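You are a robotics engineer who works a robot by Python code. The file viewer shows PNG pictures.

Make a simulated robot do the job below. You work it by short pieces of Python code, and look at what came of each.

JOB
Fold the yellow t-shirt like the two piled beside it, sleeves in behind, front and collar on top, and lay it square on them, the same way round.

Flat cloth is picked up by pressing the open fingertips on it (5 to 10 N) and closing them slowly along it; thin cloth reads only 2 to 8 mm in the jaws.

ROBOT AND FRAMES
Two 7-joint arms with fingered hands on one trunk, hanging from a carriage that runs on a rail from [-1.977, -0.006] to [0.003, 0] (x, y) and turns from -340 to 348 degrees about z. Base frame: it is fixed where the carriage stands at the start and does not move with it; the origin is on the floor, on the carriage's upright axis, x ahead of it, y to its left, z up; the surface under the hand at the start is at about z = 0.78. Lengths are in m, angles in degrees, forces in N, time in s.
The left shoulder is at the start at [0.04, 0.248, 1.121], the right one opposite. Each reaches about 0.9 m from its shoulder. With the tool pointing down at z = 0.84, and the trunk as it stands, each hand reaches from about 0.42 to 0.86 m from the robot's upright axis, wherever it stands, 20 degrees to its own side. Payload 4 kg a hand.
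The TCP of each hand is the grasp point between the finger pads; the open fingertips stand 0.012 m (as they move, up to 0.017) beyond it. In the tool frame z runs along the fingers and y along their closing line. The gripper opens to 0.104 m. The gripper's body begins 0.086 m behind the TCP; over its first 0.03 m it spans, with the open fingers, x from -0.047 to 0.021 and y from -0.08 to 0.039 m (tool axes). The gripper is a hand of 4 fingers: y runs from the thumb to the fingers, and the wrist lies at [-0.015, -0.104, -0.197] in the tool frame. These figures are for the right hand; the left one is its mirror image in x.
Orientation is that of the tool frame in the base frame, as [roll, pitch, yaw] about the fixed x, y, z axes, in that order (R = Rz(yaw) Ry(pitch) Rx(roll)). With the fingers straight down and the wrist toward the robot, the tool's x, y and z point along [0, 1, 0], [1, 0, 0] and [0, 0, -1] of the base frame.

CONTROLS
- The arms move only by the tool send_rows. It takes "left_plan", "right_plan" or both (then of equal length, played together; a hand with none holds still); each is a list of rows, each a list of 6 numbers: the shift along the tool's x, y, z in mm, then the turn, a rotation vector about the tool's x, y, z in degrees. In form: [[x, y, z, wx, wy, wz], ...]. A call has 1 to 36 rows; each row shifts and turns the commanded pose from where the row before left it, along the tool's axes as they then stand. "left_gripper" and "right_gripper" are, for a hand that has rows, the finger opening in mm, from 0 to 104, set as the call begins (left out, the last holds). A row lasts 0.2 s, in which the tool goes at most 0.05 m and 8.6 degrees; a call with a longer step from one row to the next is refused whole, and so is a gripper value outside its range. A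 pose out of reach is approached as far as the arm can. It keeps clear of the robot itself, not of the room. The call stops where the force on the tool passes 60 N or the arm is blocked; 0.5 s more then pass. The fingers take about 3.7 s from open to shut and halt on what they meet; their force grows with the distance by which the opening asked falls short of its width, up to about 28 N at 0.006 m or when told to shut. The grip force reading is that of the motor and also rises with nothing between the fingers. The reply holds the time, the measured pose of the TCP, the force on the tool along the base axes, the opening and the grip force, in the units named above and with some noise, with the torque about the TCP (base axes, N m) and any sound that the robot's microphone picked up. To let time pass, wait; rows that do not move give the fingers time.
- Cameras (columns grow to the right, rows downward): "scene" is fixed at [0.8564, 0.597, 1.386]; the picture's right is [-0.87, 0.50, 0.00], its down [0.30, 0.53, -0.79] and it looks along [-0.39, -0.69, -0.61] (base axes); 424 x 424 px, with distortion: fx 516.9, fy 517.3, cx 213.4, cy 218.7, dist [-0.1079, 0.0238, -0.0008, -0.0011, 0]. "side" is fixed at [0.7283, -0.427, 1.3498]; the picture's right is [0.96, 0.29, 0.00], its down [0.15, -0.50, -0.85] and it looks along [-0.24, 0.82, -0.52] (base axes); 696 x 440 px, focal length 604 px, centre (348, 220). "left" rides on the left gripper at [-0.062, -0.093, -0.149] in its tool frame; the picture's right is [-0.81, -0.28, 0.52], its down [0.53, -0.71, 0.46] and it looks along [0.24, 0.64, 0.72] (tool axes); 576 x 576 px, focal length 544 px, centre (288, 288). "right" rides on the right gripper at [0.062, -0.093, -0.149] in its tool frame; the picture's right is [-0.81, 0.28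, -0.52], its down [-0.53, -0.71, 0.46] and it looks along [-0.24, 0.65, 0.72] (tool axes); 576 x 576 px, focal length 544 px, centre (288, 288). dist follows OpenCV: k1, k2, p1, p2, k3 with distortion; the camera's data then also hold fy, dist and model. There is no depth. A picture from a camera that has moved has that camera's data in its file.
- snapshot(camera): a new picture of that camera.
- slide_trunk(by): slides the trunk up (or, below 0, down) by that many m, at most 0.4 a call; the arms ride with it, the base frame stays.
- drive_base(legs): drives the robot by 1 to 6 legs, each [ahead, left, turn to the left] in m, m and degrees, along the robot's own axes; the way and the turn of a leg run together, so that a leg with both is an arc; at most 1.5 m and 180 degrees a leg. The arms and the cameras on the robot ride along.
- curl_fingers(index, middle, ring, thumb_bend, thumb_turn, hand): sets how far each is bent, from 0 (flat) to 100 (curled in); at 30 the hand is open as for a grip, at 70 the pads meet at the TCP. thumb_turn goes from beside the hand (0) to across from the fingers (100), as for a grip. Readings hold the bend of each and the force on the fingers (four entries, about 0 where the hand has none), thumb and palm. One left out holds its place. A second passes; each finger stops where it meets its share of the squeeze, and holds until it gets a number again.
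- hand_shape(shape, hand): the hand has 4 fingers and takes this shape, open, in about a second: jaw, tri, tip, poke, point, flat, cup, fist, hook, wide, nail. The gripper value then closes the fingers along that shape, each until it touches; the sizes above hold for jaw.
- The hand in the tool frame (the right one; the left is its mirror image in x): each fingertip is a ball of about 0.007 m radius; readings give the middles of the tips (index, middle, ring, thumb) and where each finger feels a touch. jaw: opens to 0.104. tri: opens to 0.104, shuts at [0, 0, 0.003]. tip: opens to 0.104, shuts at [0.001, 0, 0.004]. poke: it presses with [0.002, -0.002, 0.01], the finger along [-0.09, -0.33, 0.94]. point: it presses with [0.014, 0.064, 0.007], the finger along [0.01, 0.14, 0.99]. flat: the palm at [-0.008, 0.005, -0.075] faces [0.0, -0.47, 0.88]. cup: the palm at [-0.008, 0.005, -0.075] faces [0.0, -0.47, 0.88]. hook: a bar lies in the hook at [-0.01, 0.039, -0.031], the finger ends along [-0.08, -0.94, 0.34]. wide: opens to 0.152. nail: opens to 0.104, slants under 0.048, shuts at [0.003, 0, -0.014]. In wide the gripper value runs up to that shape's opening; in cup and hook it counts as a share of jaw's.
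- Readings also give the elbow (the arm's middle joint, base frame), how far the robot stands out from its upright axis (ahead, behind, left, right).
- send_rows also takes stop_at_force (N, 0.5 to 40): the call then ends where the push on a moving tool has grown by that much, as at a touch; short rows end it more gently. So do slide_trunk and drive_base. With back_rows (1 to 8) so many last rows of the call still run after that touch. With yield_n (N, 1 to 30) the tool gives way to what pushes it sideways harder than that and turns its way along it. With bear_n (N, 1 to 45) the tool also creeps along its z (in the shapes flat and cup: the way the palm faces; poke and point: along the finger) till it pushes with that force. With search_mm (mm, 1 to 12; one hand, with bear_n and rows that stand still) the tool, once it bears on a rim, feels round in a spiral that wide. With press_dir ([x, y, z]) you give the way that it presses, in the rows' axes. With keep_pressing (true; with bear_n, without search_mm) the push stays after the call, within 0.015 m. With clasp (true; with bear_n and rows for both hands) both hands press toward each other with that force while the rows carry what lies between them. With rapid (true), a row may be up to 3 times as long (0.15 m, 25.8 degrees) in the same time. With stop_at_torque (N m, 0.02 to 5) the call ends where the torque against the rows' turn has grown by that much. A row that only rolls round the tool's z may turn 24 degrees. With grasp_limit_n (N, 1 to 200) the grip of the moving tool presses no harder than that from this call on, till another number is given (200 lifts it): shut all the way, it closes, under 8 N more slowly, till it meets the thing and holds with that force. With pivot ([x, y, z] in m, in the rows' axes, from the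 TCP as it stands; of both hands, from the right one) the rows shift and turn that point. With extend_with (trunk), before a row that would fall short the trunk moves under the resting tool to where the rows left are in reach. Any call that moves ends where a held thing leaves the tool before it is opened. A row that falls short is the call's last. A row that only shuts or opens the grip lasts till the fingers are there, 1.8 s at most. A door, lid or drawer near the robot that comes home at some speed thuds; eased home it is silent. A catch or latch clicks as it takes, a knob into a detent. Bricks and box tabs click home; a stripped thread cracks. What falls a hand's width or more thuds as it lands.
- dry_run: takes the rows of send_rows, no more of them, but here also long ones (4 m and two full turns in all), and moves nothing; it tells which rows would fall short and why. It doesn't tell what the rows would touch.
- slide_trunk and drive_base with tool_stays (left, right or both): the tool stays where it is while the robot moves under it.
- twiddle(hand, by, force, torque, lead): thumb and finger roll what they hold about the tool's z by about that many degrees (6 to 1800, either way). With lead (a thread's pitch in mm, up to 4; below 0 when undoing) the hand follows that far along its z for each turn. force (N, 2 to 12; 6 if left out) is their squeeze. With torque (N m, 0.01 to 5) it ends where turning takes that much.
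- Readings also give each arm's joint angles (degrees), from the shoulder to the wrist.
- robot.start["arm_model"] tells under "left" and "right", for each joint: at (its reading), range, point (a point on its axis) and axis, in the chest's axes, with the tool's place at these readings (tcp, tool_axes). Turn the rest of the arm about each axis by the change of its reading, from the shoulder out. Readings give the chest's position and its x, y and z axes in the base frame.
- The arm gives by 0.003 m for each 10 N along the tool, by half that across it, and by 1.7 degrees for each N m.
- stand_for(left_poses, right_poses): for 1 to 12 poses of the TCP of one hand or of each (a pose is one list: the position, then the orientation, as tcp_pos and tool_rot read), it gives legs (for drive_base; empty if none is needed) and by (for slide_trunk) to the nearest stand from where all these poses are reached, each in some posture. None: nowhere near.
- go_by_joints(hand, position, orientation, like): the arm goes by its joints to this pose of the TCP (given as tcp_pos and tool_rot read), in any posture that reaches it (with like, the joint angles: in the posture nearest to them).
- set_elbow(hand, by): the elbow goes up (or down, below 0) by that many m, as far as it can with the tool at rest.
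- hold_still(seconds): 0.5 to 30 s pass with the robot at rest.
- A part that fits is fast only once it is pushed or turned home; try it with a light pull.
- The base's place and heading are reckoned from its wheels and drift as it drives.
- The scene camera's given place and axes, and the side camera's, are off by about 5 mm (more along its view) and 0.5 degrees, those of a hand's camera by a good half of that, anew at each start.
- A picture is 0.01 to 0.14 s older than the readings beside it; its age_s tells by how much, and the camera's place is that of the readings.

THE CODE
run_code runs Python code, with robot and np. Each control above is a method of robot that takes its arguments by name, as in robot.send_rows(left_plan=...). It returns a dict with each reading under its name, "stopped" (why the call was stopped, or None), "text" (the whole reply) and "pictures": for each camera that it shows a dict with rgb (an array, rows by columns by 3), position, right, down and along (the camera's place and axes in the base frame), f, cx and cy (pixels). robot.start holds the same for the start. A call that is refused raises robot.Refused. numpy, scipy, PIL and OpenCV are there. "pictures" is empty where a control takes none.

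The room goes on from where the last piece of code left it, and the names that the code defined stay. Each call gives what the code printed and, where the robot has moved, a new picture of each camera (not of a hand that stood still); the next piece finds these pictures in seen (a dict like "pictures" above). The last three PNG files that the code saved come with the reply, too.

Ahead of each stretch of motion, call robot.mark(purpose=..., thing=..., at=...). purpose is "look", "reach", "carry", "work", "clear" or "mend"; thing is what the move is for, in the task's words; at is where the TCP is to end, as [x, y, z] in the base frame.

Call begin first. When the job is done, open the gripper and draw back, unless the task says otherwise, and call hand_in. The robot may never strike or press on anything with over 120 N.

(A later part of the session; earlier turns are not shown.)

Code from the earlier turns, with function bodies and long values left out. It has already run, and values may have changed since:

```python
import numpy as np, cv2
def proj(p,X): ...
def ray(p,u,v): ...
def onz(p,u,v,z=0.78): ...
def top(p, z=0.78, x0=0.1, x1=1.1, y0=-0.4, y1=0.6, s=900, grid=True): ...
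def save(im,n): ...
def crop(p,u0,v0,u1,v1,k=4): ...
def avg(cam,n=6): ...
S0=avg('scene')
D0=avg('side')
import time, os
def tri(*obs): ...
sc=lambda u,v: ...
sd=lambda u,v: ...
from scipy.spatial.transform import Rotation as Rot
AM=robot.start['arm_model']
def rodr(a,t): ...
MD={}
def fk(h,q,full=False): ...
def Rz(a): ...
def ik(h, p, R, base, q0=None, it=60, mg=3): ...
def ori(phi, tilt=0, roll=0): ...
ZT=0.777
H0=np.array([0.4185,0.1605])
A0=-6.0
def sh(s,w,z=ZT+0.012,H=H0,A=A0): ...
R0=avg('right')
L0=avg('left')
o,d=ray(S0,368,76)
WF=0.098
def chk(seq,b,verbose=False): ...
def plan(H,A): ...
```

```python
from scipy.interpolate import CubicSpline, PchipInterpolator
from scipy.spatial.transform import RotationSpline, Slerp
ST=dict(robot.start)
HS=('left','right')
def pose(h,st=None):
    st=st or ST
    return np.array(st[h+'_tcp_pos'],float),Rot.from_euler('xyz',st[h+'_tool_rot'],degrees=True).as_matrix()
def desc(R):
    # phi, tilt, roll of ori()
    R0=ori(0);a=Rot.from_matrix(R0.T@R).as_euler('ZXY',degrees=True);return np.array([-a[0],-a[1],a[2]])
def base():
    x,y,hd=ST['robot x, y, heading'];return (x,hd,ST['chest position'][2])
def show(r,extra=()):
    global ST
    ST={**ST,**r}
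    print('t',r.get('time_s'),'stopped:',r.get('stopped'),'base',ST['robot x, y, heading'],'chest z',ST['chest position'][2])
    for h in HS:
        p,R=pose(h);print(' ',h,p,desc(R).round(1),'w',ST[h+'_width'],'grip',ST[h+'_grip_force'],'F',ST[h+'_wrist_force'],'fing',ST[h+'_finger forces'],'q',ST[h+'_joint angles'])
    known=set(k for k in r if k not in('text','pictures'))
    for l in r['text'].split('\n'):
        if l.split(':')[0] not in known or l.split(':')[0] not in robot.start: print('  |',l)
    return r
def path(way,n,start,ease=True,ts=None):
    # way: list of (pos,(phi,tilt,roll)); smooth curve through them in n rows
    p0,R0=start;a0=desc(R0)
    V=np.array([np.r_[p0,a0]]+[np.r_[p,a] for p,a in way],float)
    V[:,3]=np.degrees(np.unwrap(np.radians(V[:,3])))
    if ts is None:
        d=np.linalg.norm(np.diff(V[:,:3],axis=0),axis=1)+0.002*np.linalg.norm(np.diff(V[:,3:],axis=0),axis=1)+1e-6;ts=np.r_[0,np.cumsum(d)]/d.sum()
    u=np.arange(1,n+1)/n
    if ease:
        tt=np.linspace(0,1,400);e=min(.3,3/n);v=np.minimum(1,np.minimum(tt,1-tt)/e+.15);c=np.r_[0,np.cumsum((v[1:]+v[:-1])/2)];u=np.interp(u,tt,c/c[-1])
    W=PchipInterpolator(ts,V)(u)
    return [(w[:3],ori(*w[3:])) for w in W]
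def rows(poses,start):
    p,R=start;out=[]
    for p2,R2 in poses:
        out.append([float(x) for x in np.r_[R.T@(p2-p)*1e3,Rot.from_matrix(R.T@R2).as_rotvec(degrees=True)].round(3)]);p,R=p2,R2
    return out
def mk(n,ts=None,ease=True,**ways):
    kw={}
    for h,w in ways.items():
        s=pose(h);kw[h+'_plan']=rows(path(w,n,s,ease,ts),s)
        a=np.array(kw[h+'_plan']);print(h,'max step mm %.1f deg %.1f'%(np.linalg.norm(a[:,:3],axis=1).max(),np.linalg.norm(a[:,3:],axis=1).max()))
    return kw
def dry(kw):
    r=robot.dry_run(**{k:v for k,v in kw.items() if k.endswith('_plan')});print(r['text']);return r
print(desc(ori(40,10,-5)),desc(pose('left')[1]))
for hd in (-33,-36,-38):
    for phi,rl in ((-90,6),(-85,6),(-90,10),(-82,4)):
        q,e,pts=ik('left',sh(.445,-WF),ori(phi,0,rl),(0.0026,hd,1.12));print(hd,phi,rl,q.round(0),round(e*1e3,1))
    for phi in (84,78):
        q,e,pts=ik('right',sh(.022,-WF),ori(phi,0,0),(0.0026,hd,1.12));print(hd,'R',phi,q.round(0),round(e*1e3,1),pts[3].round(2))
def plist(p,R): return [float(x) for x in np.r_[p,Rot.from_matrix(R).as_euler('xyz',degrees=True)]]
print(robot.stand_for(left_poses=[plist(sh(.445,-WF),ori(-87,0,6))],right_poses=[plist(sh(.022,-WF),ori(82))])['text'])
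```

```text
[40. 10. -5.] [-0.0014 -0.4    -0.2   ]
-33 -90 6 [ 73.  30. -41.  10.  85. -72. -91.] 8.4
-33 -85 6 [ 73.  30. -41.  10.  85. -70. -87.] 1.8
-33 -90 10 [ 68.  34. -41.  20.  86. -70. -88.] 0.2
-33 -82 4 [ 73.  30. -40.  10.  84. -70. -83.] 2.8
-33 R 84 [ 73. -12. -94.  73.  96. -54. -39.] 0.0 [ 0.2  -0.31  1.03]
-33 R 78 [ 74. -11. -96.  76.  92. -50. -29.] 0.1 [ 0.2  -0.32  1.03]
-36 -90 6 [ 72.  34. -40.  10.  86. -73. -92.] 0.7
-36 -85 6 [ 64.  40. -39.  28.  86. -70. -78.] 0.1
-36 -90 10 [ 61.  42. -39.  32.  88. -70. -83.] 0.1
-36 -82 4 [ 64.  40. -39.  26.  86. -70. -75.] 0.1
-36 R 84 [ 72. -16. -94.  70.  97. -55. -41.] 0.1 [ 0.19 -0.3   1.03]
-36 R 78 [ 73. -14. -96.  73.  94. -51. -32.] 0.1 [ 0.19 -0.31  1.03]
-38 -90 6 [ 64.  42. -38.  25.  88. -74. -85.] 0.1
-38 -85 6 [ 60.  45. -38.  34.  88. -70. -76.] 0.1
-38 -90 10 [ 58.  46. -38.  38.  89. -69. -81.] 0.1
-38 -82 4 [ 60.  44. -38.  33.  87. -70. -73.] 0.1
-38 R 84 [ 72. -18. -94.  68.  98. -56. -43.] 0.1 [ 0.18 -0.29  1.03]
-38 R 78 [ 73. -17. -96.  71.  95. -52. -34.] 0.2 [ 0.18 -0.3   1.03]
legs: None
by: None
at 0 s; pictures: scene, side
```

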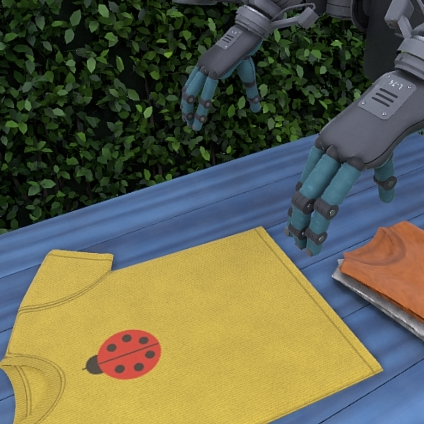

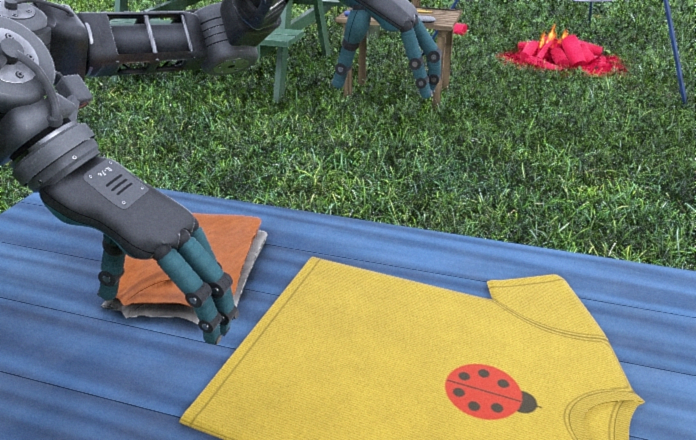

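```python
def sf(L=None,R=None):
    kw={}
    if L:kw['left_poses']=[plist(p,ori(*a)) for p,a in L]
    if R:kw['right_poses']=[plist(p,ori(*a)) for p,a in R]
    t=time.time();r=robot.stand_for(**kw);return r['legs'],r['by'],round(time.time()-t,1)
pl=sh(.445,-WF);pr=sh(.022,-WF)
print('L',sf(L=[(pl,(-87,0,6))]))
print('L2',sf(L=[(pl,(-80,0,12))]))
print('R',sf(R=[(pr,(82,0,0))]))
print('both',sf(L=[(pl,(-80,0,12))],R=[(pr,(78,0,0))]))
print('both',sf(L=[(pl,(-70,0,12))],R=[(pr,(70,0,0))]))
```

```text
L ([[0.0, 0.0, -60.0]], -0.1, 0.1)
L2 ([[0.0, 0.0, -60.0]], -0.1, 0.1)
R ([], 0.0, 0.1)
both (None, None, 0.1)
both ([[0.0, 0.0, -30.0]], -0.1, 0.1)
at 0 s; pictures: scene, side
```

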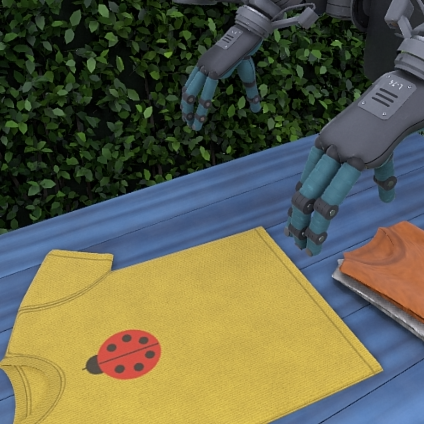

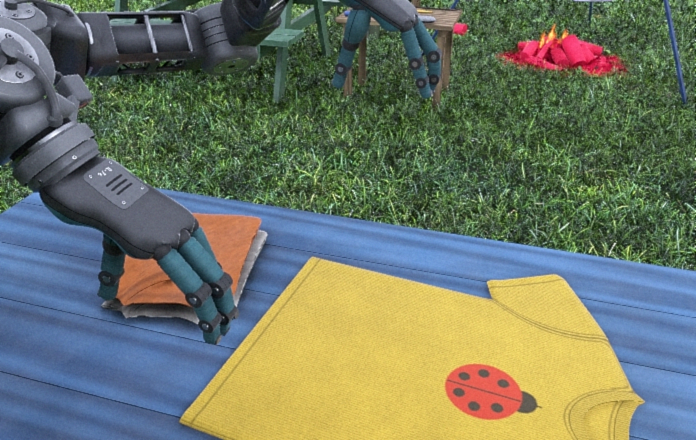

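```python
def emu(b,way):
    # express world waypoints, meant for base b, for the base as it stands now
    c=base();dh=c[1]-b[1]
    return [(Rz(dh)@(np.array(p)-[b[0],0,0])+[c[0],0,c[2]-b[2]],(a[0]+dh,a[1],a[2])) for p,a in way]
def drye(b,h,way,n=30):
    s=pose(h);r=robot.dry_run(**{h+'_plan':rows(path(emu(b,way),n,s),s)});return r['text'].replace('\n',' | ')[:420]
up=np.array([0,0,.06])
for hd,cz in ((-34,1.12),(-37,1.12),(-37,1.06),(-40,1.06)):
    b=(0.0026,hd,cz);print(b)
    print('  L',drye(b,'left',[(pl+up,(-85,0,8)),(pl,(-85,0,8))]))
    print('  R',drye(b,'right',[(pr+up,(80,0,0)),(pr,(80,0,0))]))
```

```text
(0.0026, -34, 1.12)
  L every row is in reach | left fingertips at the last pose, as now bent (base frame): [[0.729, 0.439, 0.786], [0.743, 0.449, 0.788], [0.756, 0.459, 0.794], [0.66, 0.534, 0.788]]
  R every row is in reach | right fingertips at the last pose, as now bent (base frame): [[0.293, 0.34, 0.787], [0.309, 0.347, 0.786], [0.324, 0.354, 0.79], [0.347, 0.235, 0.788]]
(0.0026, -37, 1.12)
  L every row is in reach | left fingertips at the last pose, as now bent (base frame): [[0.705, 0.477, 0.786], [0.718, 0.487, 0.788], [0.731, 0.498, 0.794], [0.631, 0.568, 0.788]]
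  R every row is in reach | right fingertips at the last pose, as now bent (base frame): [[0.275, 0.355, 0.787], [0.29, 0.363, 0.786], [0.305, 0.371, 0.79], [0.334, 0.253, 0.788]]
(0.0026, -37, 1.06)
  L every row is in reach | left fingertips at the last pose, as now bent (base frame): [[0.705, 0.477, 0.846], [0.718, 0.487, 0.848], [0.731, 0.497, 0.854], [0.631, 0.567, 0.848]]
  R every row is in reach | right fingertips at the last pose, as now bent (base frame): [[0.276, 0.354, 0.847], [0.29, 0.363, 0.846], [0.305, 0.371, 0.85], [0.334, 0.253, 0.848]]
(0.0026, -40, 1.06)
  L every row is in reach | left fingertips at the last pose, as now bent (base frame): [[0.679, 0.513, 0.846], [0.692, 0.524, 0.847], [0.704, 0.535, 0.854], [0.6, 0.6, 0.848]]
  R every row is in reach | right fingertips at the last pose, as now bent (base frame): [[0.256, 0.369, 0.848], [0.271, 0.378, 0.847], [0.285, 0.386, 0.851], [0.32, 0.27, 0.849]]
at 0 s; pictures: scene, side
```

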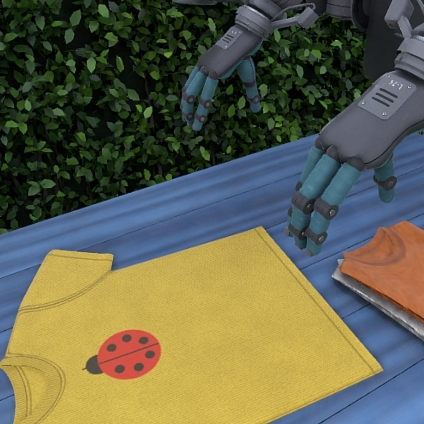

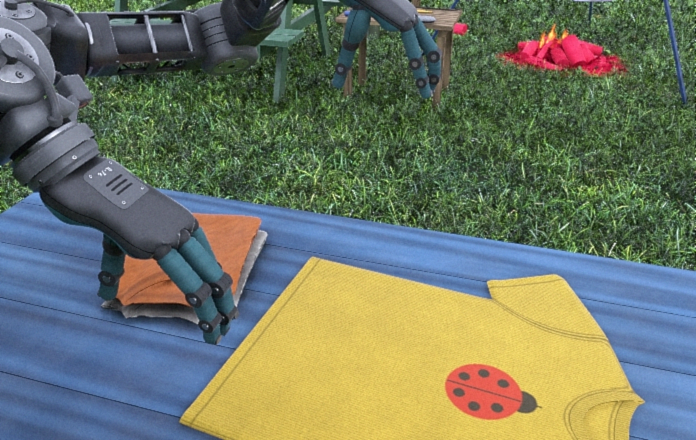

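```python
H1=np.array([0.33,-0.035]);A1=15.
def s1(s,w,dz): return sh(s,w,ZT+dz,H1,A1)
def dryseq(b,h,way,k=4):
    s=pose(h);W=emu(b,way);ps=path(W[:1],8,s,False)
    for w in W[1:]: ps+=path([w],k,ps[-1],False)
    r=robot.dry_run(**{h+'_plan':rows(ps[:36],s)});return r['text'].split('fingertips')[0].replace('\n',' | ')[:500]
b=(0.0026,-36,1.12)
WL=[(pl,(-85,0,8)),(sh(.43,-.11,ZT+.16),(-80,10,8)),(s1(.445,-.35,.36),(-64,35,8)),(s1(.445,-.15,.21),(-64,30,8)),(s1(.445,.068,.016),(-64,25,8))]
WR=[(pr,(80,0,0)),(sh(.007,-.11,ZT+.16),(85,0,0)),(s1(.022,-.35,.36),(100,-10,0)),(s1(.022,-.15,.21),(100,-20,0)),(s1(.022,.068,.016),(100,-30,0))]
print(dryseq(b,'left',WL));print(dryseq(b,'right',WR))
for h,W in (('left',WL),('right',WR)):
    q=None
    for p,a in W:
        q,e,pts=ik(h,p,ori(*a),b,q,it=150);print(h,p,q.round(0),round(e*1e3,1),'elbow',pts[3].round(2),'wrist',pts[5].round(2))
```

```text
every row is in reach | left 
every row is in reach | right 
left [0.8508 0.0165 0.789 ] [ 61.  43. -39.  34.  87. -68. -76.] 0.1 elbow [0.49 0.21 1.02] wrist [0.83 0.12 0.99]
left [0.8346 0.0062 0.937 ] [ 59.  54. -33.  59.  91. -70. -56.] 0.0 elbow [0.48 0.27 1.04] wrist [0.8  0.14 1.11]
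left [ 0.8504 -0.2579  1.137 ] [ 81.  29. -39.  50.  69. -47. -24.] 0.0 elbow [0.5  0.12 1.1 ] wrist [ 0.75 -0.08  1.24]
left [ 0.7987 -0.0647  0.987 ] [ 43.  64. -30.  88.  84. -39. -23.] 0.1 elbow [0.45 0.33 1.02] wrist [0.7  0.1  1.11]
left [0.7422 0.1459 0.793 ] [-44.  81.  21.  89. 157. -23. -93.] 0.1 elbow [0.36 0.44 1.07] wrist [0.65 0.3  0.93]
right [0.4301 0.0607 0.789 ] [ 73. -15. -95.  72.  95. -52. -35.] 0.2 elbow [ 0.19 -0.3   1.03] wrist [ 0.43 -0.04  0.99]
right [0.414  0.0504 0.937 ] [ 85. -12. -84.  80. 103. -64. -33.] 0.0 elbow [ 0.2  -0.33  1.1 ] wrist [ 0.42 -0.05  1.13]
right [ 0.4418 -0.3674  1.137 ] [ 108.    5.  -82.   40.  124. -112.  -89.] 0.1 elbow [ 0.14 -0.4   1.23] wrist [ 0.47 -0.43  1.35]
right [ 0.3901 -0.1742  0.987 ] [102.   8. -89.  88. 115. -83. -56.] 0.1 elbow [ 0.14 -0.42  1.19] wrist [ 0.41 -0.2   1.21]
right [0.3337 0.0364 0.793 ] [ 64. -20. -90.  85.  68. -90. -33.] 0.8 elbow [ 0.18 -0.27  0.99] wrist [0.35 0.05 1.02]
at 0 s; pictures: scene, side
```

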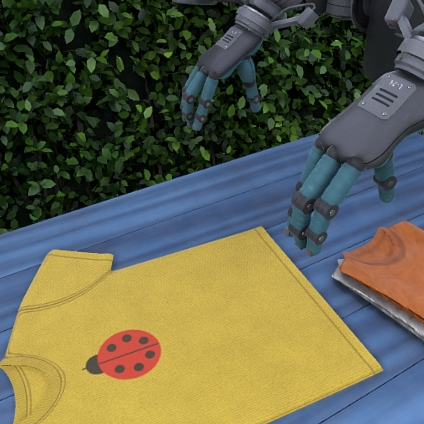

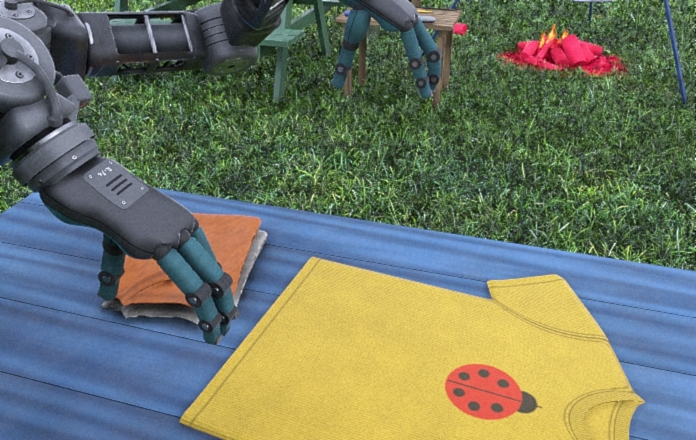

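```python
robot.mark(purpose="reach",thing="yellow t-shirt",at=[float(x) for x in pl])
r=show(robot.drive_base(legs=[[0,0,-35.5]],tool_stays="both"))
```

```text
t 5.5 stopped: None base [0.0015, 0.0003, -35.5] chest z 1.1201
  left [0.5523 0.3172 1.0905] [-0.  -0.5 -0.2] w 0.1038 grip 0.2 F [0.1, -0.3, 0.0] fing [0.1, 0.0, 0.0, 0.0, 0.0, 0.0] q [70.8, 138.2, -51.9, 127.4, 97.3, -69.1, 33.8]
  right [ 0.4514 -0.0652  1.0043] [ 0.1 -0.7 -0.1] w 0.1038 grip 0.0 F [-0.1, -0.1, -0.2] fing [0.1, 0.1, 0.0, 0.0, 0.0, 0.0] q [93.0, -1.6, -79.8, 98.0, 61.7, -83.5, 63.9]
at 6 s; pictures: scene, side
```

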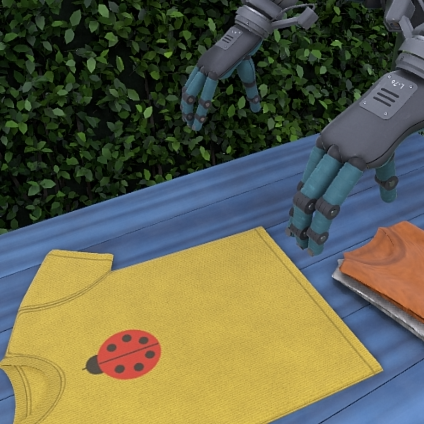

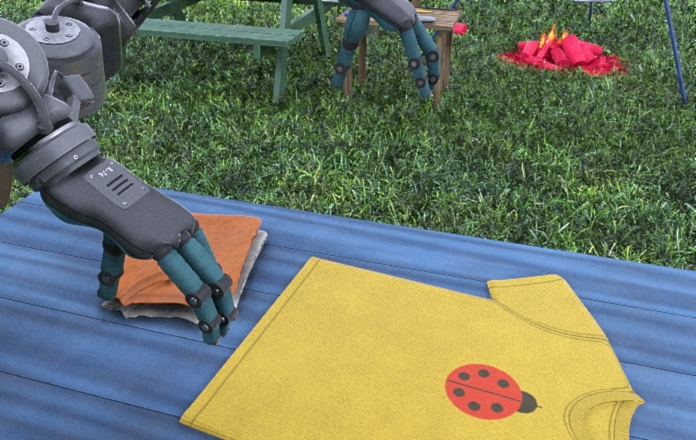

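```python
hv=np.array([0,0,.028])
kw=mk(20,left=[(pl+[-.05,.05,.12],(-68,-1,6)),(pl+hv,(-87,-1,7))],right=[(pr+[0,-.025,.10],(62,-1,0)),(pr+hv,(82,-1,0))])
d=dry(kw)
if 'every row is in reach' in d['text']:
    robot.mark(purpose="reach",thing="yellow t-shirt",at=[float(x) for x in pl])
    r=show(robot.send_rows(left_gripper=64,right_gripper=64,**kw))
    print(ST['left_fingertips'],ST['right_fingertips'])
```

```text
left max step mm 30.6 deg 5.0
right max step mm 14.9 deg 5.4
every row is in reach
left fingertips at the last pose, as now bent (base frame): [[0.849, -0.041, 0.812], [0.866, -0.042, 0.813], [0.882, -0.042, 0.819], [0.848, 0.076, 0.816]]
right fingertips at the last pose, as now bent (base frame): [[0.432, 0.119, 0.813], [0.449, 0.118, 0.812], [0.466, 0.115, 0.816], [0.422, 0.002, 0.816]]
t 10.1 stopped: None base [0.0015, 0.0003, -35.5] chest z 1.1204
  left [0.851  0.0166 0.817 ] [-86.9  -0.9   6.9] w 0.0651 grip 0.1 F [0.4, 0.1, 0.6] fing [0.0, 0.0, 0.0, 0.1, 0.0, 0.0] q [69.4, 40.8, -50.1, 27.0, 93.6, -71.0, -79.0]
  right [0.4301 0.0607 0.8172] [82. -1.  0.] w 0.0639 grip 0.0 F [0.0, -0.1, -0.1] fing [0.0, 0.1, 0.1, 0.0, 0.0, 0.0] q [72.9, -15.1, -90.1, 72.4, 92.9, -58.6, -35.5]
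  | left joints allow a turn about the tool's z of: [0.0, -160.0]
  | right joints allow a turn about the tool's z of: [90.0, -20.0]
[[-0.0063, 0.0388, 0.0043], [0.0116, 0.0392, 0.0043], [0.0274, 0.0401, -0.0002], [-0.0003, -0.0403, 0.0025]] [[0.0065, 0.0389, 0.0038], [-0.0105, 0.0387, 0.0041], [-0.0267, 0.0396, -0.0003], [-0.0002, -0.0397, 0.0035]]
at 10 s; pictures: scene, right, left, side
```

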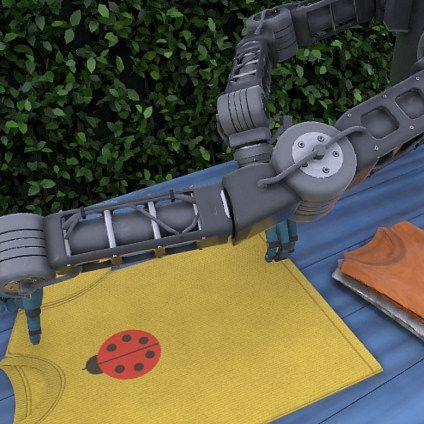

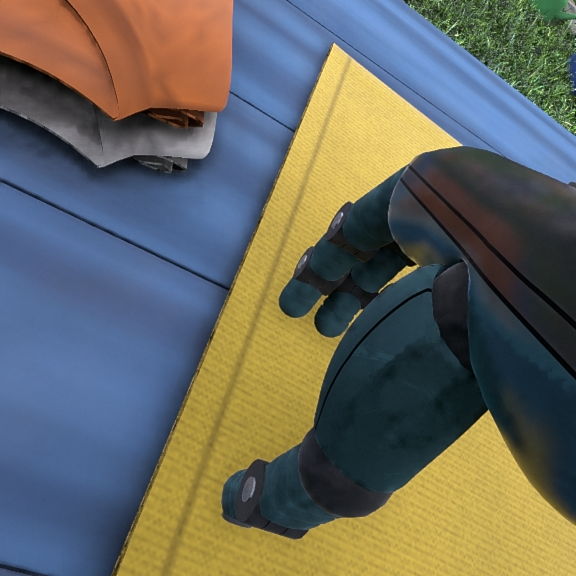

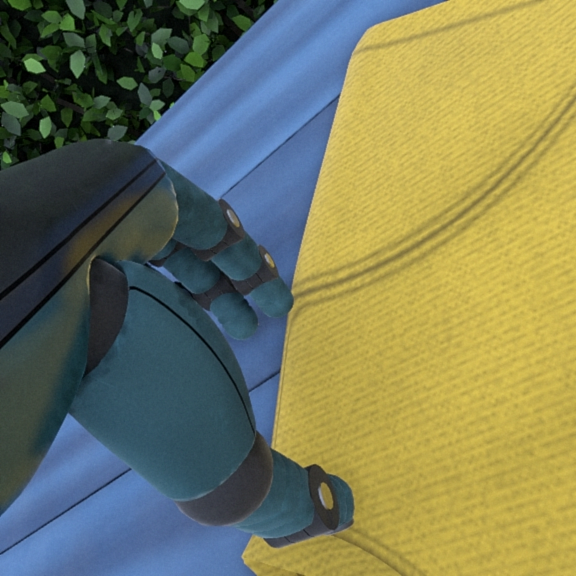

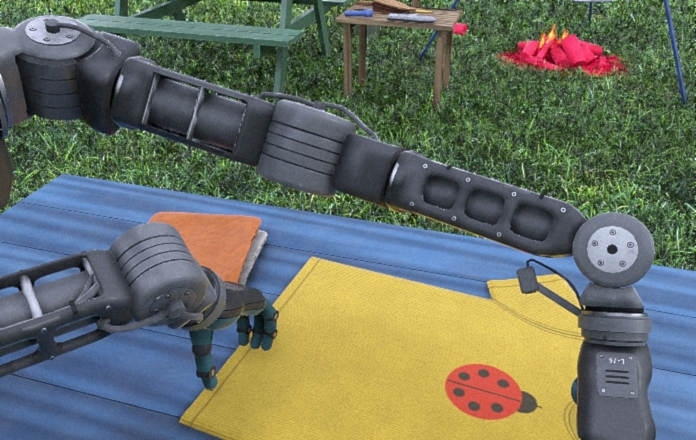

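```python
def tips(h):
    p,R=pose(h);return p+np.array(ST[h+'_fingertips'])@R.T
def land(h,pic,z=ZT+.002,off=(0,0,0)):
    im=pic['rgb'].copy()
    T=tips(h)
    for t in T:
        uv,_=proj(pic,t);cv2.circle(im,tuple(int(x) for x in uv),3,(255,255,255),-1)
        uv,_=proj(pic,np.r_[t[:2],z]+off);cv2.circle(im,tuple(int(x) for x in uv),5,(255,0,0),2)
    return im
save(np.hstack([land('left',seen['left']),land('right',seen['right'])]),'a.png')
print(tips('left'),tips('right'))
save(crop(seen['right'],0,0,288,220,4),'b.png')
save(crop(avg('side'),130,200,290,290,6),'c.png')
```

```text
[[ 0.8474 -0.0224  0.8114]
 [ 0.8651 -0.0218  0.8135]
 [ 0.8803 -0.022   0.8199]
 [ 0.8488  0.0569  0.8151]] [[0.4291 0.1001 0.8127]
 [0.4459 0.0975 0.8124]
 [0.4621 0.0962 0.8168]
 [0.4248 0.0213 0.8144]]
at 10 s; pictures: a.png, b.png, c.png
```

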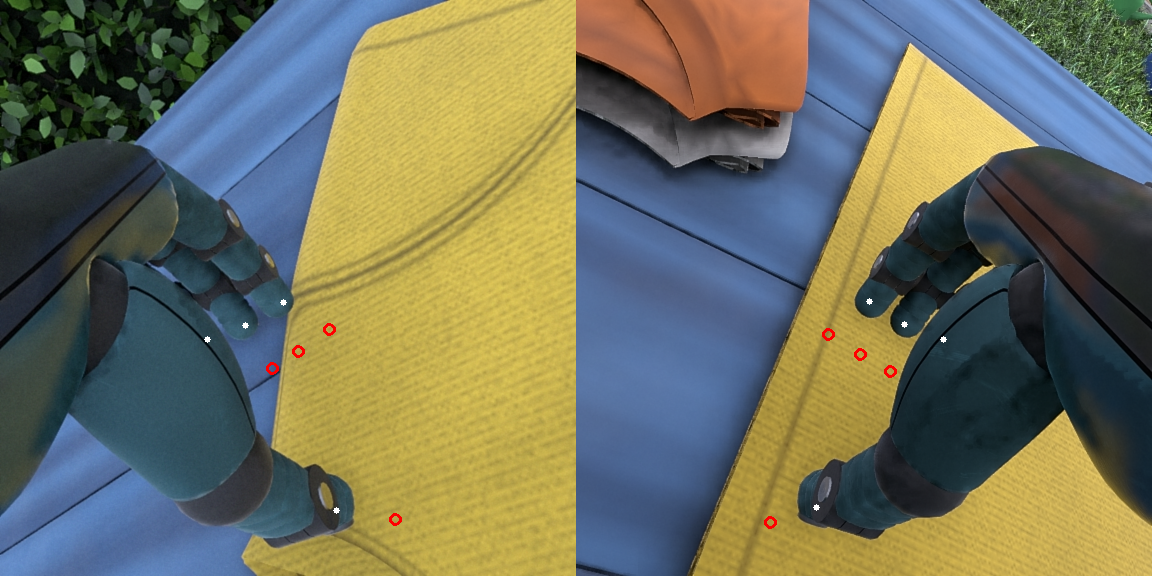

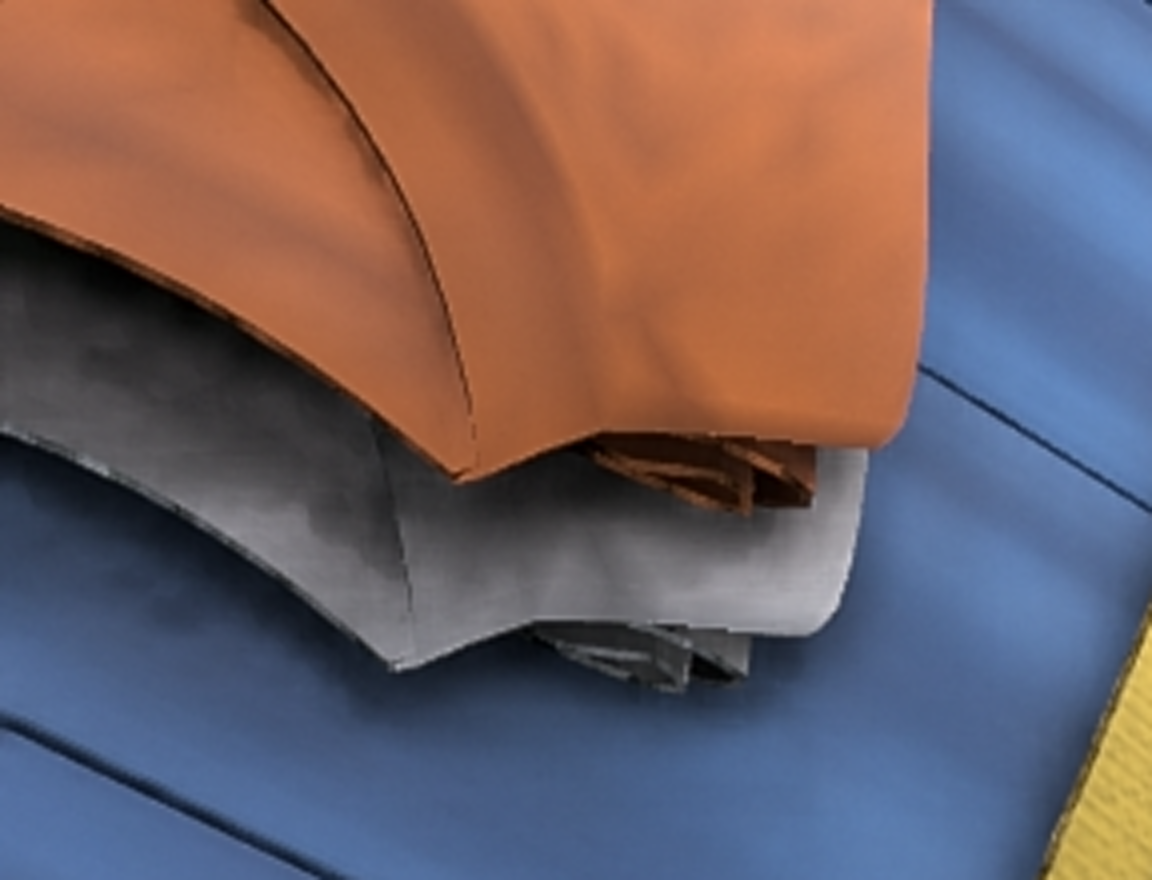

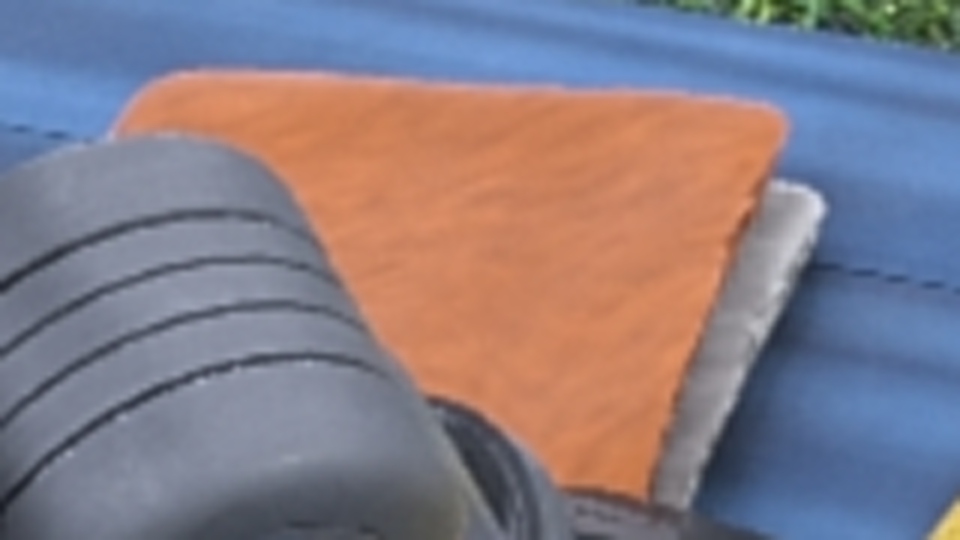

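```python
pl2=sh(.441,-WF,0.7945);pr2=sh(.022,-WF,0.7945)
kw=mk(4,left=[(pl2,(-87,1,6))],right=[(pr2,(82,1,0))])
r=show(robot.send_rows(**kw))
Z=lambda n:[[0,0,0,0,0,0]]*n
r=show(robot.send_rows(left_plan=Z(6),right_plan=Z(6),bear_n=7))
print(tips('left'),tips('right'))
```

```text
left max step mm 7.3 deg 0.7
right max step mm 7.2 deg 0.6
t 11.3 stopped: None base [0.0016, 0.0003, -35.5] chest z 1.1204
  left [0.8477 0.0172 0.7943] [-87.    1.    6.3] w 0.0651 grip 0.0 F [-0.1, 0.1, 0.6] fing [0.0, 0.0, 0.1, 0.0, 0.1, 0.0] q [67.7, 39.5, -48.2, 23.7, 95.3, -70.1, -82.8]
  right [0.4301 0.0604 0.7941] [82.   0.8  0.1] w 0.0639 grip 0.0 F [0.1, 0.0, -0.1] fing [0.1, 0.0, 0.0, 0.1, 0.0, 0.0] q [69.7, -14.3, -90.8, 71.5, 92.3, -56.4, -38.2]
  | left joints allow a turn about the tool's z of: [0.0, -160.0]
  | right joints allow a turn about the tool's z of: [100.0, -20.0]
t 13.2 stopped: None base [0.0016, 0.0003, -35.5] chest z 1.1204
  left [0.849  0.0164 0.7927] [-87.    0.9   6.3] w 0.0635 grip 0.1 F [-1.7, 0.9, 6.5] fing [0.1, 0.0, 0.1, 0.0, 0.0, 0.0] q [68.2, 38.7, -48.2, 22.1, 95.0, -70.0, -83.5]
  right [0.4312 0.0616 0.7912] [82.1  0.9 -0.1] w 0.0626 grip 0.0 F [-0.7, 0.1, 6.9] fing [0.1, 0.0, 0.1, 0.0, 0.1, 0.0] q [69.3, -14.4, -90.9, 71.3, 92.1, -56.1, -38.5]
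  | left_mean force: [-1.51, 0.81, 6.12]
  | right_mean force: [-0.93, -0.33, 5.88]
  | left joints allow a turn about the tool's z of: [0.0, -160.0]
  | right joints allow a turn about the tool's z of: [100.0, -20.0]
[[ 0.8453 -0.0227  0.7883]
 [ 0.863  -0.0222  0.7903]
 [ 0.8783 -0.0222  0.7965]
 [ 0.8469  0.0566  0.7896]] [[0.4307 0.102  0.7892]
 [0.4469 0.0985 0.7877]
 [0.4631 0.0971 0.7922]
 [0.426  0.0223 0.7871]]
at 13 s; pictures: scene, right, left, side
```

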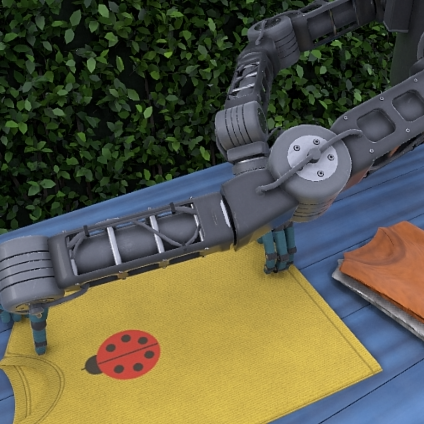

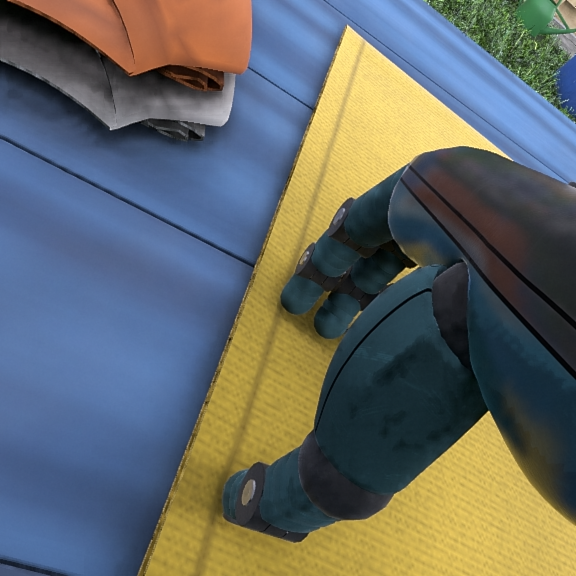

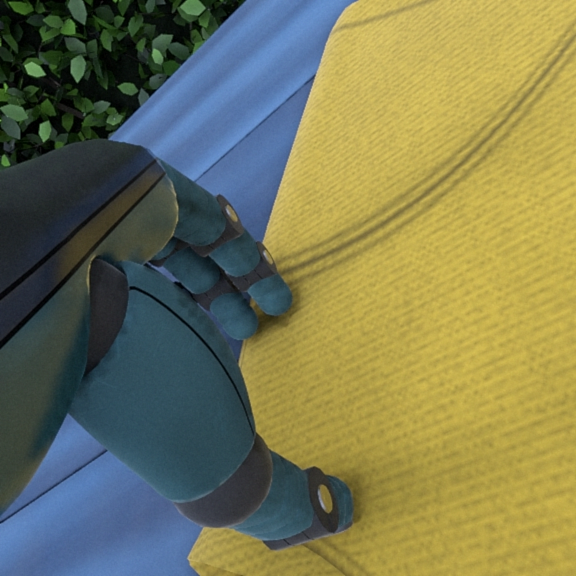

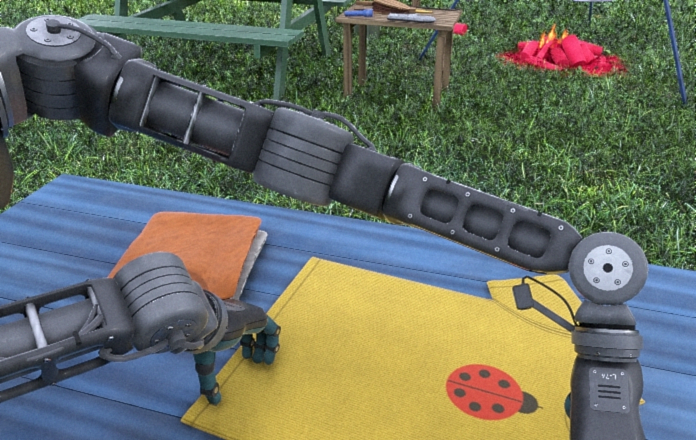

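```python
print(ST['left_wrist_torque'],ST['right_wrist_torque'])
robot.mark(purpose="work",thing="yellow t-shirt",at=[float(x) for x in pose('left')[0]])
r=show(robot.send_rows(left_plan=Z(13),right_plan=Z(13),bear_n=7,left_gripper=0,right_gripper=0))
print(tips('left'),tips('right'))
```

```text
[0.12, 0.07, 0.02] [-0.15, 0.03, 0.0]
t 19.0 stopped: None base [0.0015, 0.0003, -35.5] chest z 1.1206
  left [0.8498 0.0164 0.7939] [-87.    1.2   6.4] w 0.0 grip 27.9 F [-0.6, 1.8, 8.3] fing [0.0, 0.1, 0.1, 0.0, 0.1, 0.0] q [68.0, 38.9, -47.8, 22.4, 95.0, -70.1, -83.6]
  right [0.4327 0.0612 0.7903] [82.   0.8 -0.2] w 0.0 grip 27.9 F [0.4, -1.6, 6.2] fing [0.0, 0.0, 0.0, 0.0, 0.1, 0.1] q [69.1, -14.4, -90.8, 71.1, 91.8, -56.2, -38.6]
  | left_mean force: [-0.74, 1.01, 6.98]
  | right_mean force: [0.77, -1.4, 7.07]
  | left joints allow a turn about the tool's z of: [0.0, -160.0]
  | right joints allow a turn about the tool's z of: [100.0, -20.0]
[[0.8444 0.0112 0.7899]
 [0.8607 0.0162 0.7915]
 [0.8777 0.0181 0.7961]
 [0.8499 0.0274 0.7894]] [[0.4267 0.0604 0.788 ]
 [0.4418 0.0577 0.7874]
 [0.4586 0.0566 0.7905]
 [0.4301 0.0438 0.7879]]
at 19 s; pictures: scene, right, left, side
```

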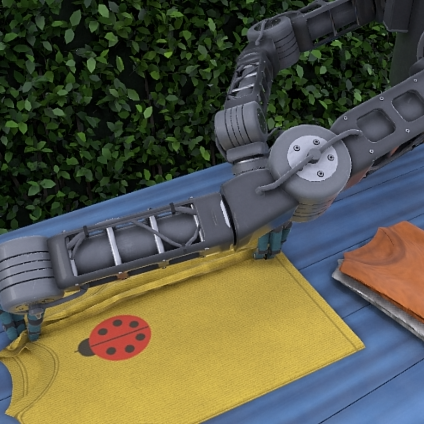

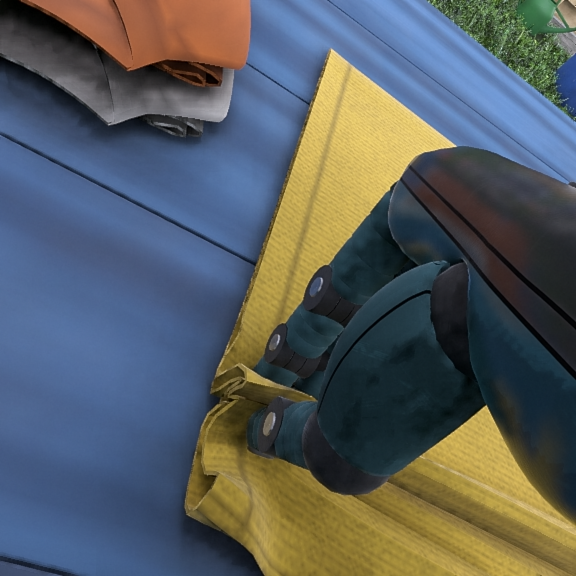

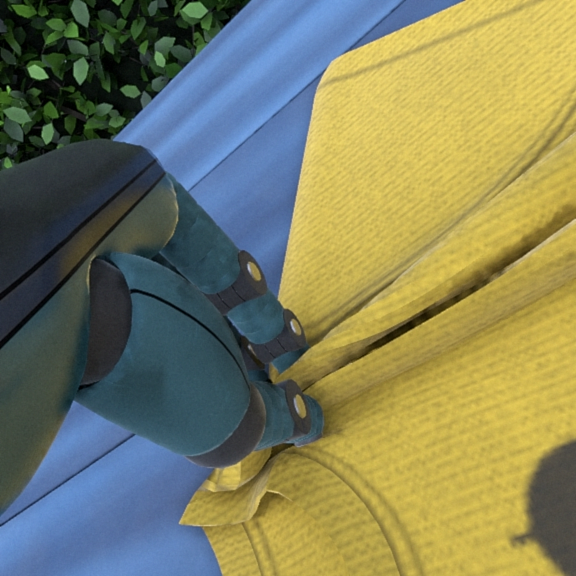

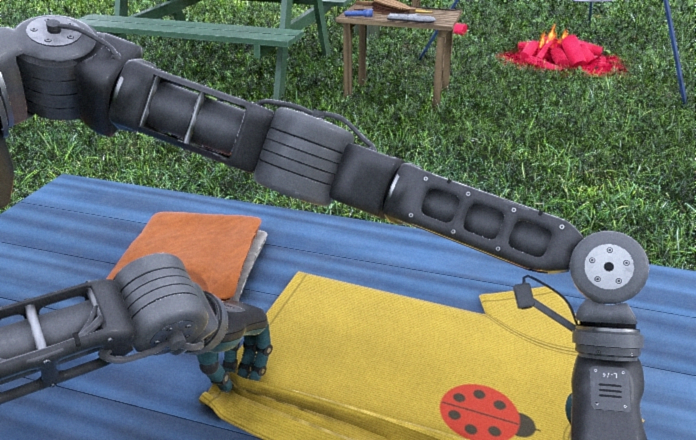

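```python
save(crop(avg('right',3),160,320,400,576,4),'a.png')
save(crop(avg('left',3),160,300,420,576,4),'b.png')
print(ST['left_bend'],ST['right_bend'],ST['left_fingertips'],ST['right_fingertips'])
print(r['text'])
```

```text
[70.0, 71.0, 72.0, 69.0, 100.0] [71.0, 72.0, 72.0, 62.0, 100.0] [[-0.0061, 0.0048, 0.0034], [0.0105, 0.0007, 0.0036], [0.028, -0.0002, 0.0009], [0.0002, -0.0111, 0.0043]] [[0.0058, -0.0017, 0.0023], [-0.0095, -0.0022, 0.0029], [-0.0263, -0.0009, -0.0001], [0.0002, -0.0176, 0.0022]]
time_s: 19.0
left_tcp_pos: [0.8498, 0.0164, 0.7939]
left_tool_rot: [178.8, -6.4, 3.1]
left_wrist_force: [-0.6, 1.8, 8.3]
left_mean force: [-0.74, 1.01, 6.98]
left_wrist_torque: [0.03, 0.08, -0.05]
left_width: 0.0
left_grip_force: 27.9
left_shape: jaw
left_bend: [70.0, 71.0, 72.0, 69.0, 100.0]
left_finger forces: [0.0, 0.1, 0.1, 0.0, 0.1, 0.0]
left_fingertips: [[-0.0061, 0.0048, 0.0034], [0.0105, 0.0007, 0.0036], [0.028, -0.0002, 0.0009], [0.0002, -0.0111, 0.0043]]
left_joint angles: [68.0, 38.9, -47.8, 22.4, 95.0, -70.1, -83.6]
left_elbow: [0.492, 0.1839, 1.0399]
right_tcp_pos: [0.4327, 0.0612, 0.7903]
right_tool_rot: [179.2, 0.2, 172.0]
right_wrist_force: [0.4, -1.6, 6.2]
right_mean force: [0.77, -1.4, 7.07]
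right_wrist_torque: [-0.1, -0.01, 0.01]
right_width: 0.0
right_grip_force: 27.9
right_shape: jaw
right_bend: [71.0, 72.0, 72.0, 62.0, 100.0]
right_finger forces: [0.0, 0.0, 0.0, 0.0, 0.1, 0.1]
right_fingertips: [[0.0058, -0.0017, 0.0023], [-0.0095, -0.0022, 0.0029], [-0.0263, -0.0009, -0.0001], [0.0002, -0.0176, 0.0022]]
right_joint angles: [69.1, -14.4, -90.8, 71.1, 91.8, -56.2, -38.6]
right_elbow: [0.187, -0.301, 1.0101]
left joints allow a turn about the tool's z of: [0.0, -160.0]
right joints allow a turn about the tool's z of: [100.0, -20.0]
trunk travel left (down, up): [-0.242, 0.521]
robot x, y, heading: [0.0015, 0.0003, -35.5]
stands out: [0.73, 0.09, 0.65, 0.32]
chest position: [0.001, -0.0, 1.1206]
chest axes: [[0.816, -0.5781, 0.0008], [0.5781, 0.816, 0.0007], [-0.001, -0.0001, 1.0]]
at 19 s; pictures: a.png, b.png
```

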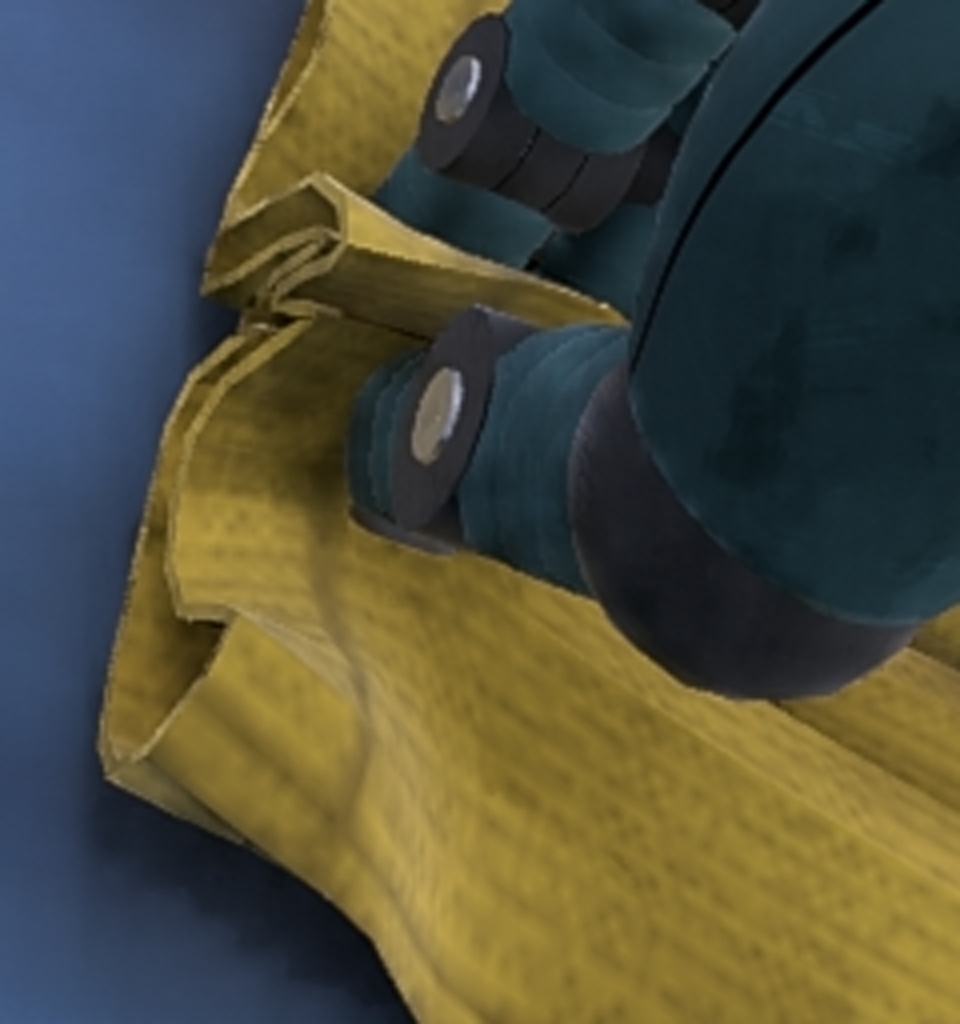

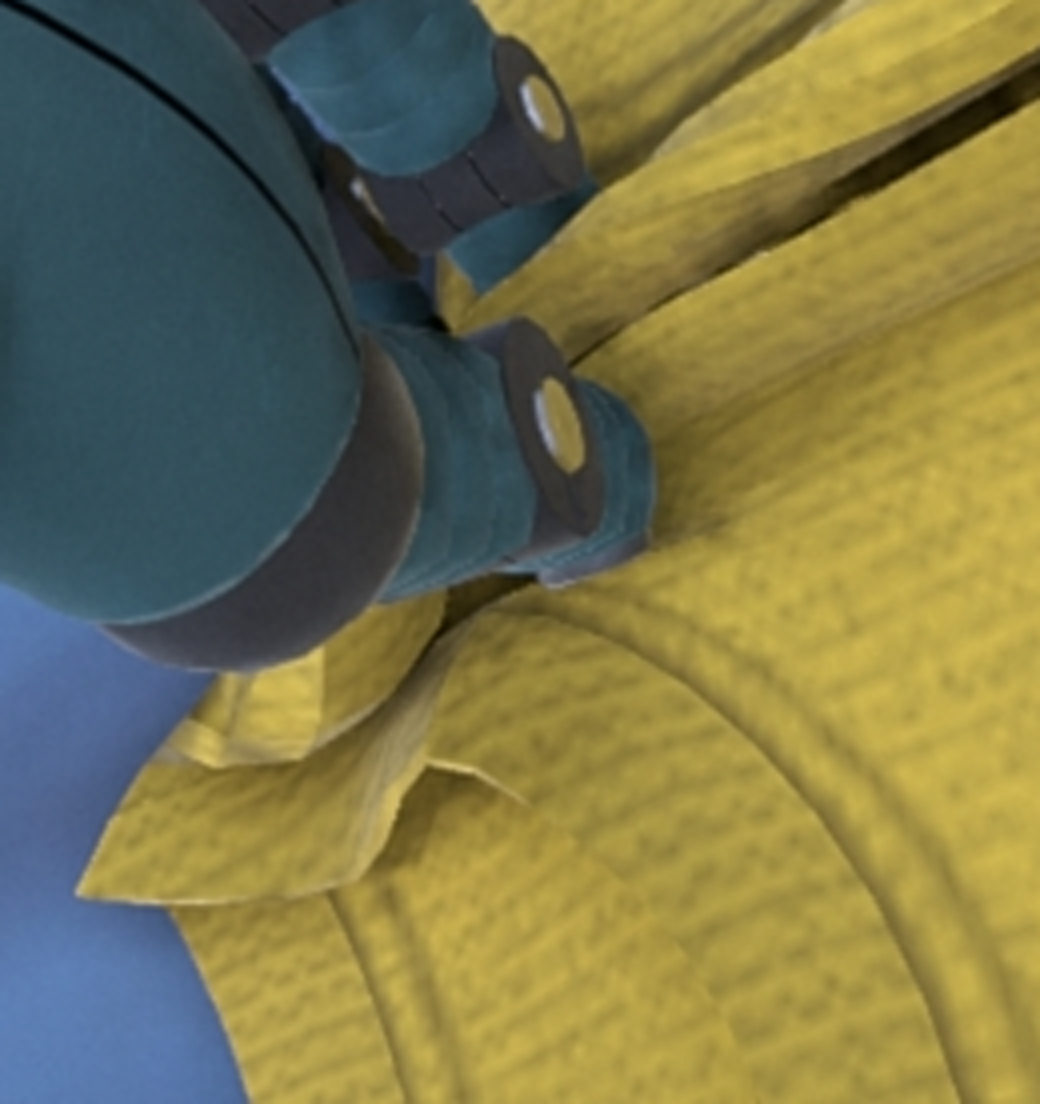

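```python
def pairnow():
    (a,Ra),(b_,Rb)=pose('left'),pose('right');d=a-b_
    return np.r_[(a+b_)/2,np.degrees(np.arctan2(d[1],d[0])),np.hypot(d[0],d[1]),d[2],desc(Ra),desc(Rb)]
def pairmk(way,n,ts=None,e_in=True,e_out=True):
    # way rows: cx,cy,cz,angle(right->left),D,dz, Lphi,Ltilt,Lroll, Rphi,Rtilt,Rroll
    V=np.array([pairnow()]+[np.array(w,float) for w in way])
    for c in (3,6,9):V[:,c]=np.degrees(np.unwrap(np.radians(V[:,c])))
    if ts is None:
        d=np.linalg.norm(np.diff(V[:,:3],axis=0),axis=1)+0.0015*np.abs(np.diff(V[:,[3,6,7,8,9,10,11]],axis=0)).max(1)+1e-6;ts=np.r_[0,np.cumsum(d)]/d.sum()
    u=np.arange(1,n+1)/n;tt=np.linspace(0,1,400);e=min(.3,3/n)
    v=np.minimum(1,np.minimum(tt if e_in else 1,(1-tt) if e_out else 1)/e+.15)*np.ones(400);c=np.r_[0,np.cumsum((v[1:]+v[:-1])/2)];u=np.interp(u,tt,c/c[-1])
    W=PchipInterpolator(ts,V)(u);kw={}
    for h,sg,k in (('left',1,6),('right',-1,9)):
        ps=[(w[:3]+sg*.5*np.r_[w[4]*np.cos(np.radians(w[3])),w[4]*np.sin(np.radians(w[3])),w[5]],ori(*w[k:k+3])) for w in W]
        kw[h+'_plan']=rows(ps,pose(h));a=np.array(kw[h+'_plan']);print(h,'end',ps[-1][0],'max step mm %.1f deg %.1f'%(np.linalg.norm(a[:,:3],axis=1).max(),np.linalg.norm(a[:,3:],axis=1).max()))
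        kw['_'+h]=ps
    return kw
def go(kw,purpose,thing="yellow t-shirt",force=False,**o):
    k={a:b for a,b in kw.items() if a.endswith('_plan')}
    d=robot.dry_run(**k)
    if 'every row is in reach' not in d['text'] and not force:
        print('NOT RUN:',d['text']);return None
    h='_right' if '_right' in kw else '_left'
    at=kw[h][-1][0] if h in kw else pose('right' if 'right_plan' in k else 'left')[0]
    robot.mark(purpose=purpose,thing=thing,at=[float(x) for x in at])
    return show(robot.send_rows(**k,**o))
print(pairnow())
c0=pairnow()
kw=pairmk([[c0[0]-.004,c0[1],.86,-6,.421,0,-86,3,6,83,0,0],[.622,.005,.97,-2,.423,0,-80,12,6,87,-3,0]],12)
r=go(kw,'work')
```

```text
[  0.6412   0.0388   0.7921  -6.1305   0.4195   0.0036 -87.0338   1.1925   6.4014  82.0028   0.8     -0.2   ]
left end [ 0.8334 -0.0024  0.97  ] max step mm 18.8 deg 2.0
right end [0.4106 0.0124 0.97  ] max step mm 19.8 deg 0.9
t 21.8 stopped: None base [0.0016, 0.0003, -35.5] chest z 1.1194
  left [ 0.8314 -0.0021  0.9656] [-80.1  11.6   5.6] w 0.0 grip 27.6 F [-1.4, 0.0, -0.4] fing [0.1, 0.0, 0.0, 0.0, 0.0, 0.0] q [68.1, 54.3, -43.7, 54.8, 98.5, -70.7, -56.0]
  right [0.409  0.0124 0.9671] [86.9 -3.   0. ] w 0.0 grip 28.2 F [1.7, 0.1, -0.3] fing [0.1, 0.0, 0.0, 0.0, 0.0, 0.0] q [92.9, -7.6, -85.1, 81.9, 111.4, -66.5, -35.7]
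  | left joints allow a turn about the tool's z of: [20.0, -170.0]
  | right joints allow a turn about the tool's z of: [120.0, -40.0]
at 22 s; pictures: scene, right, left, side
```

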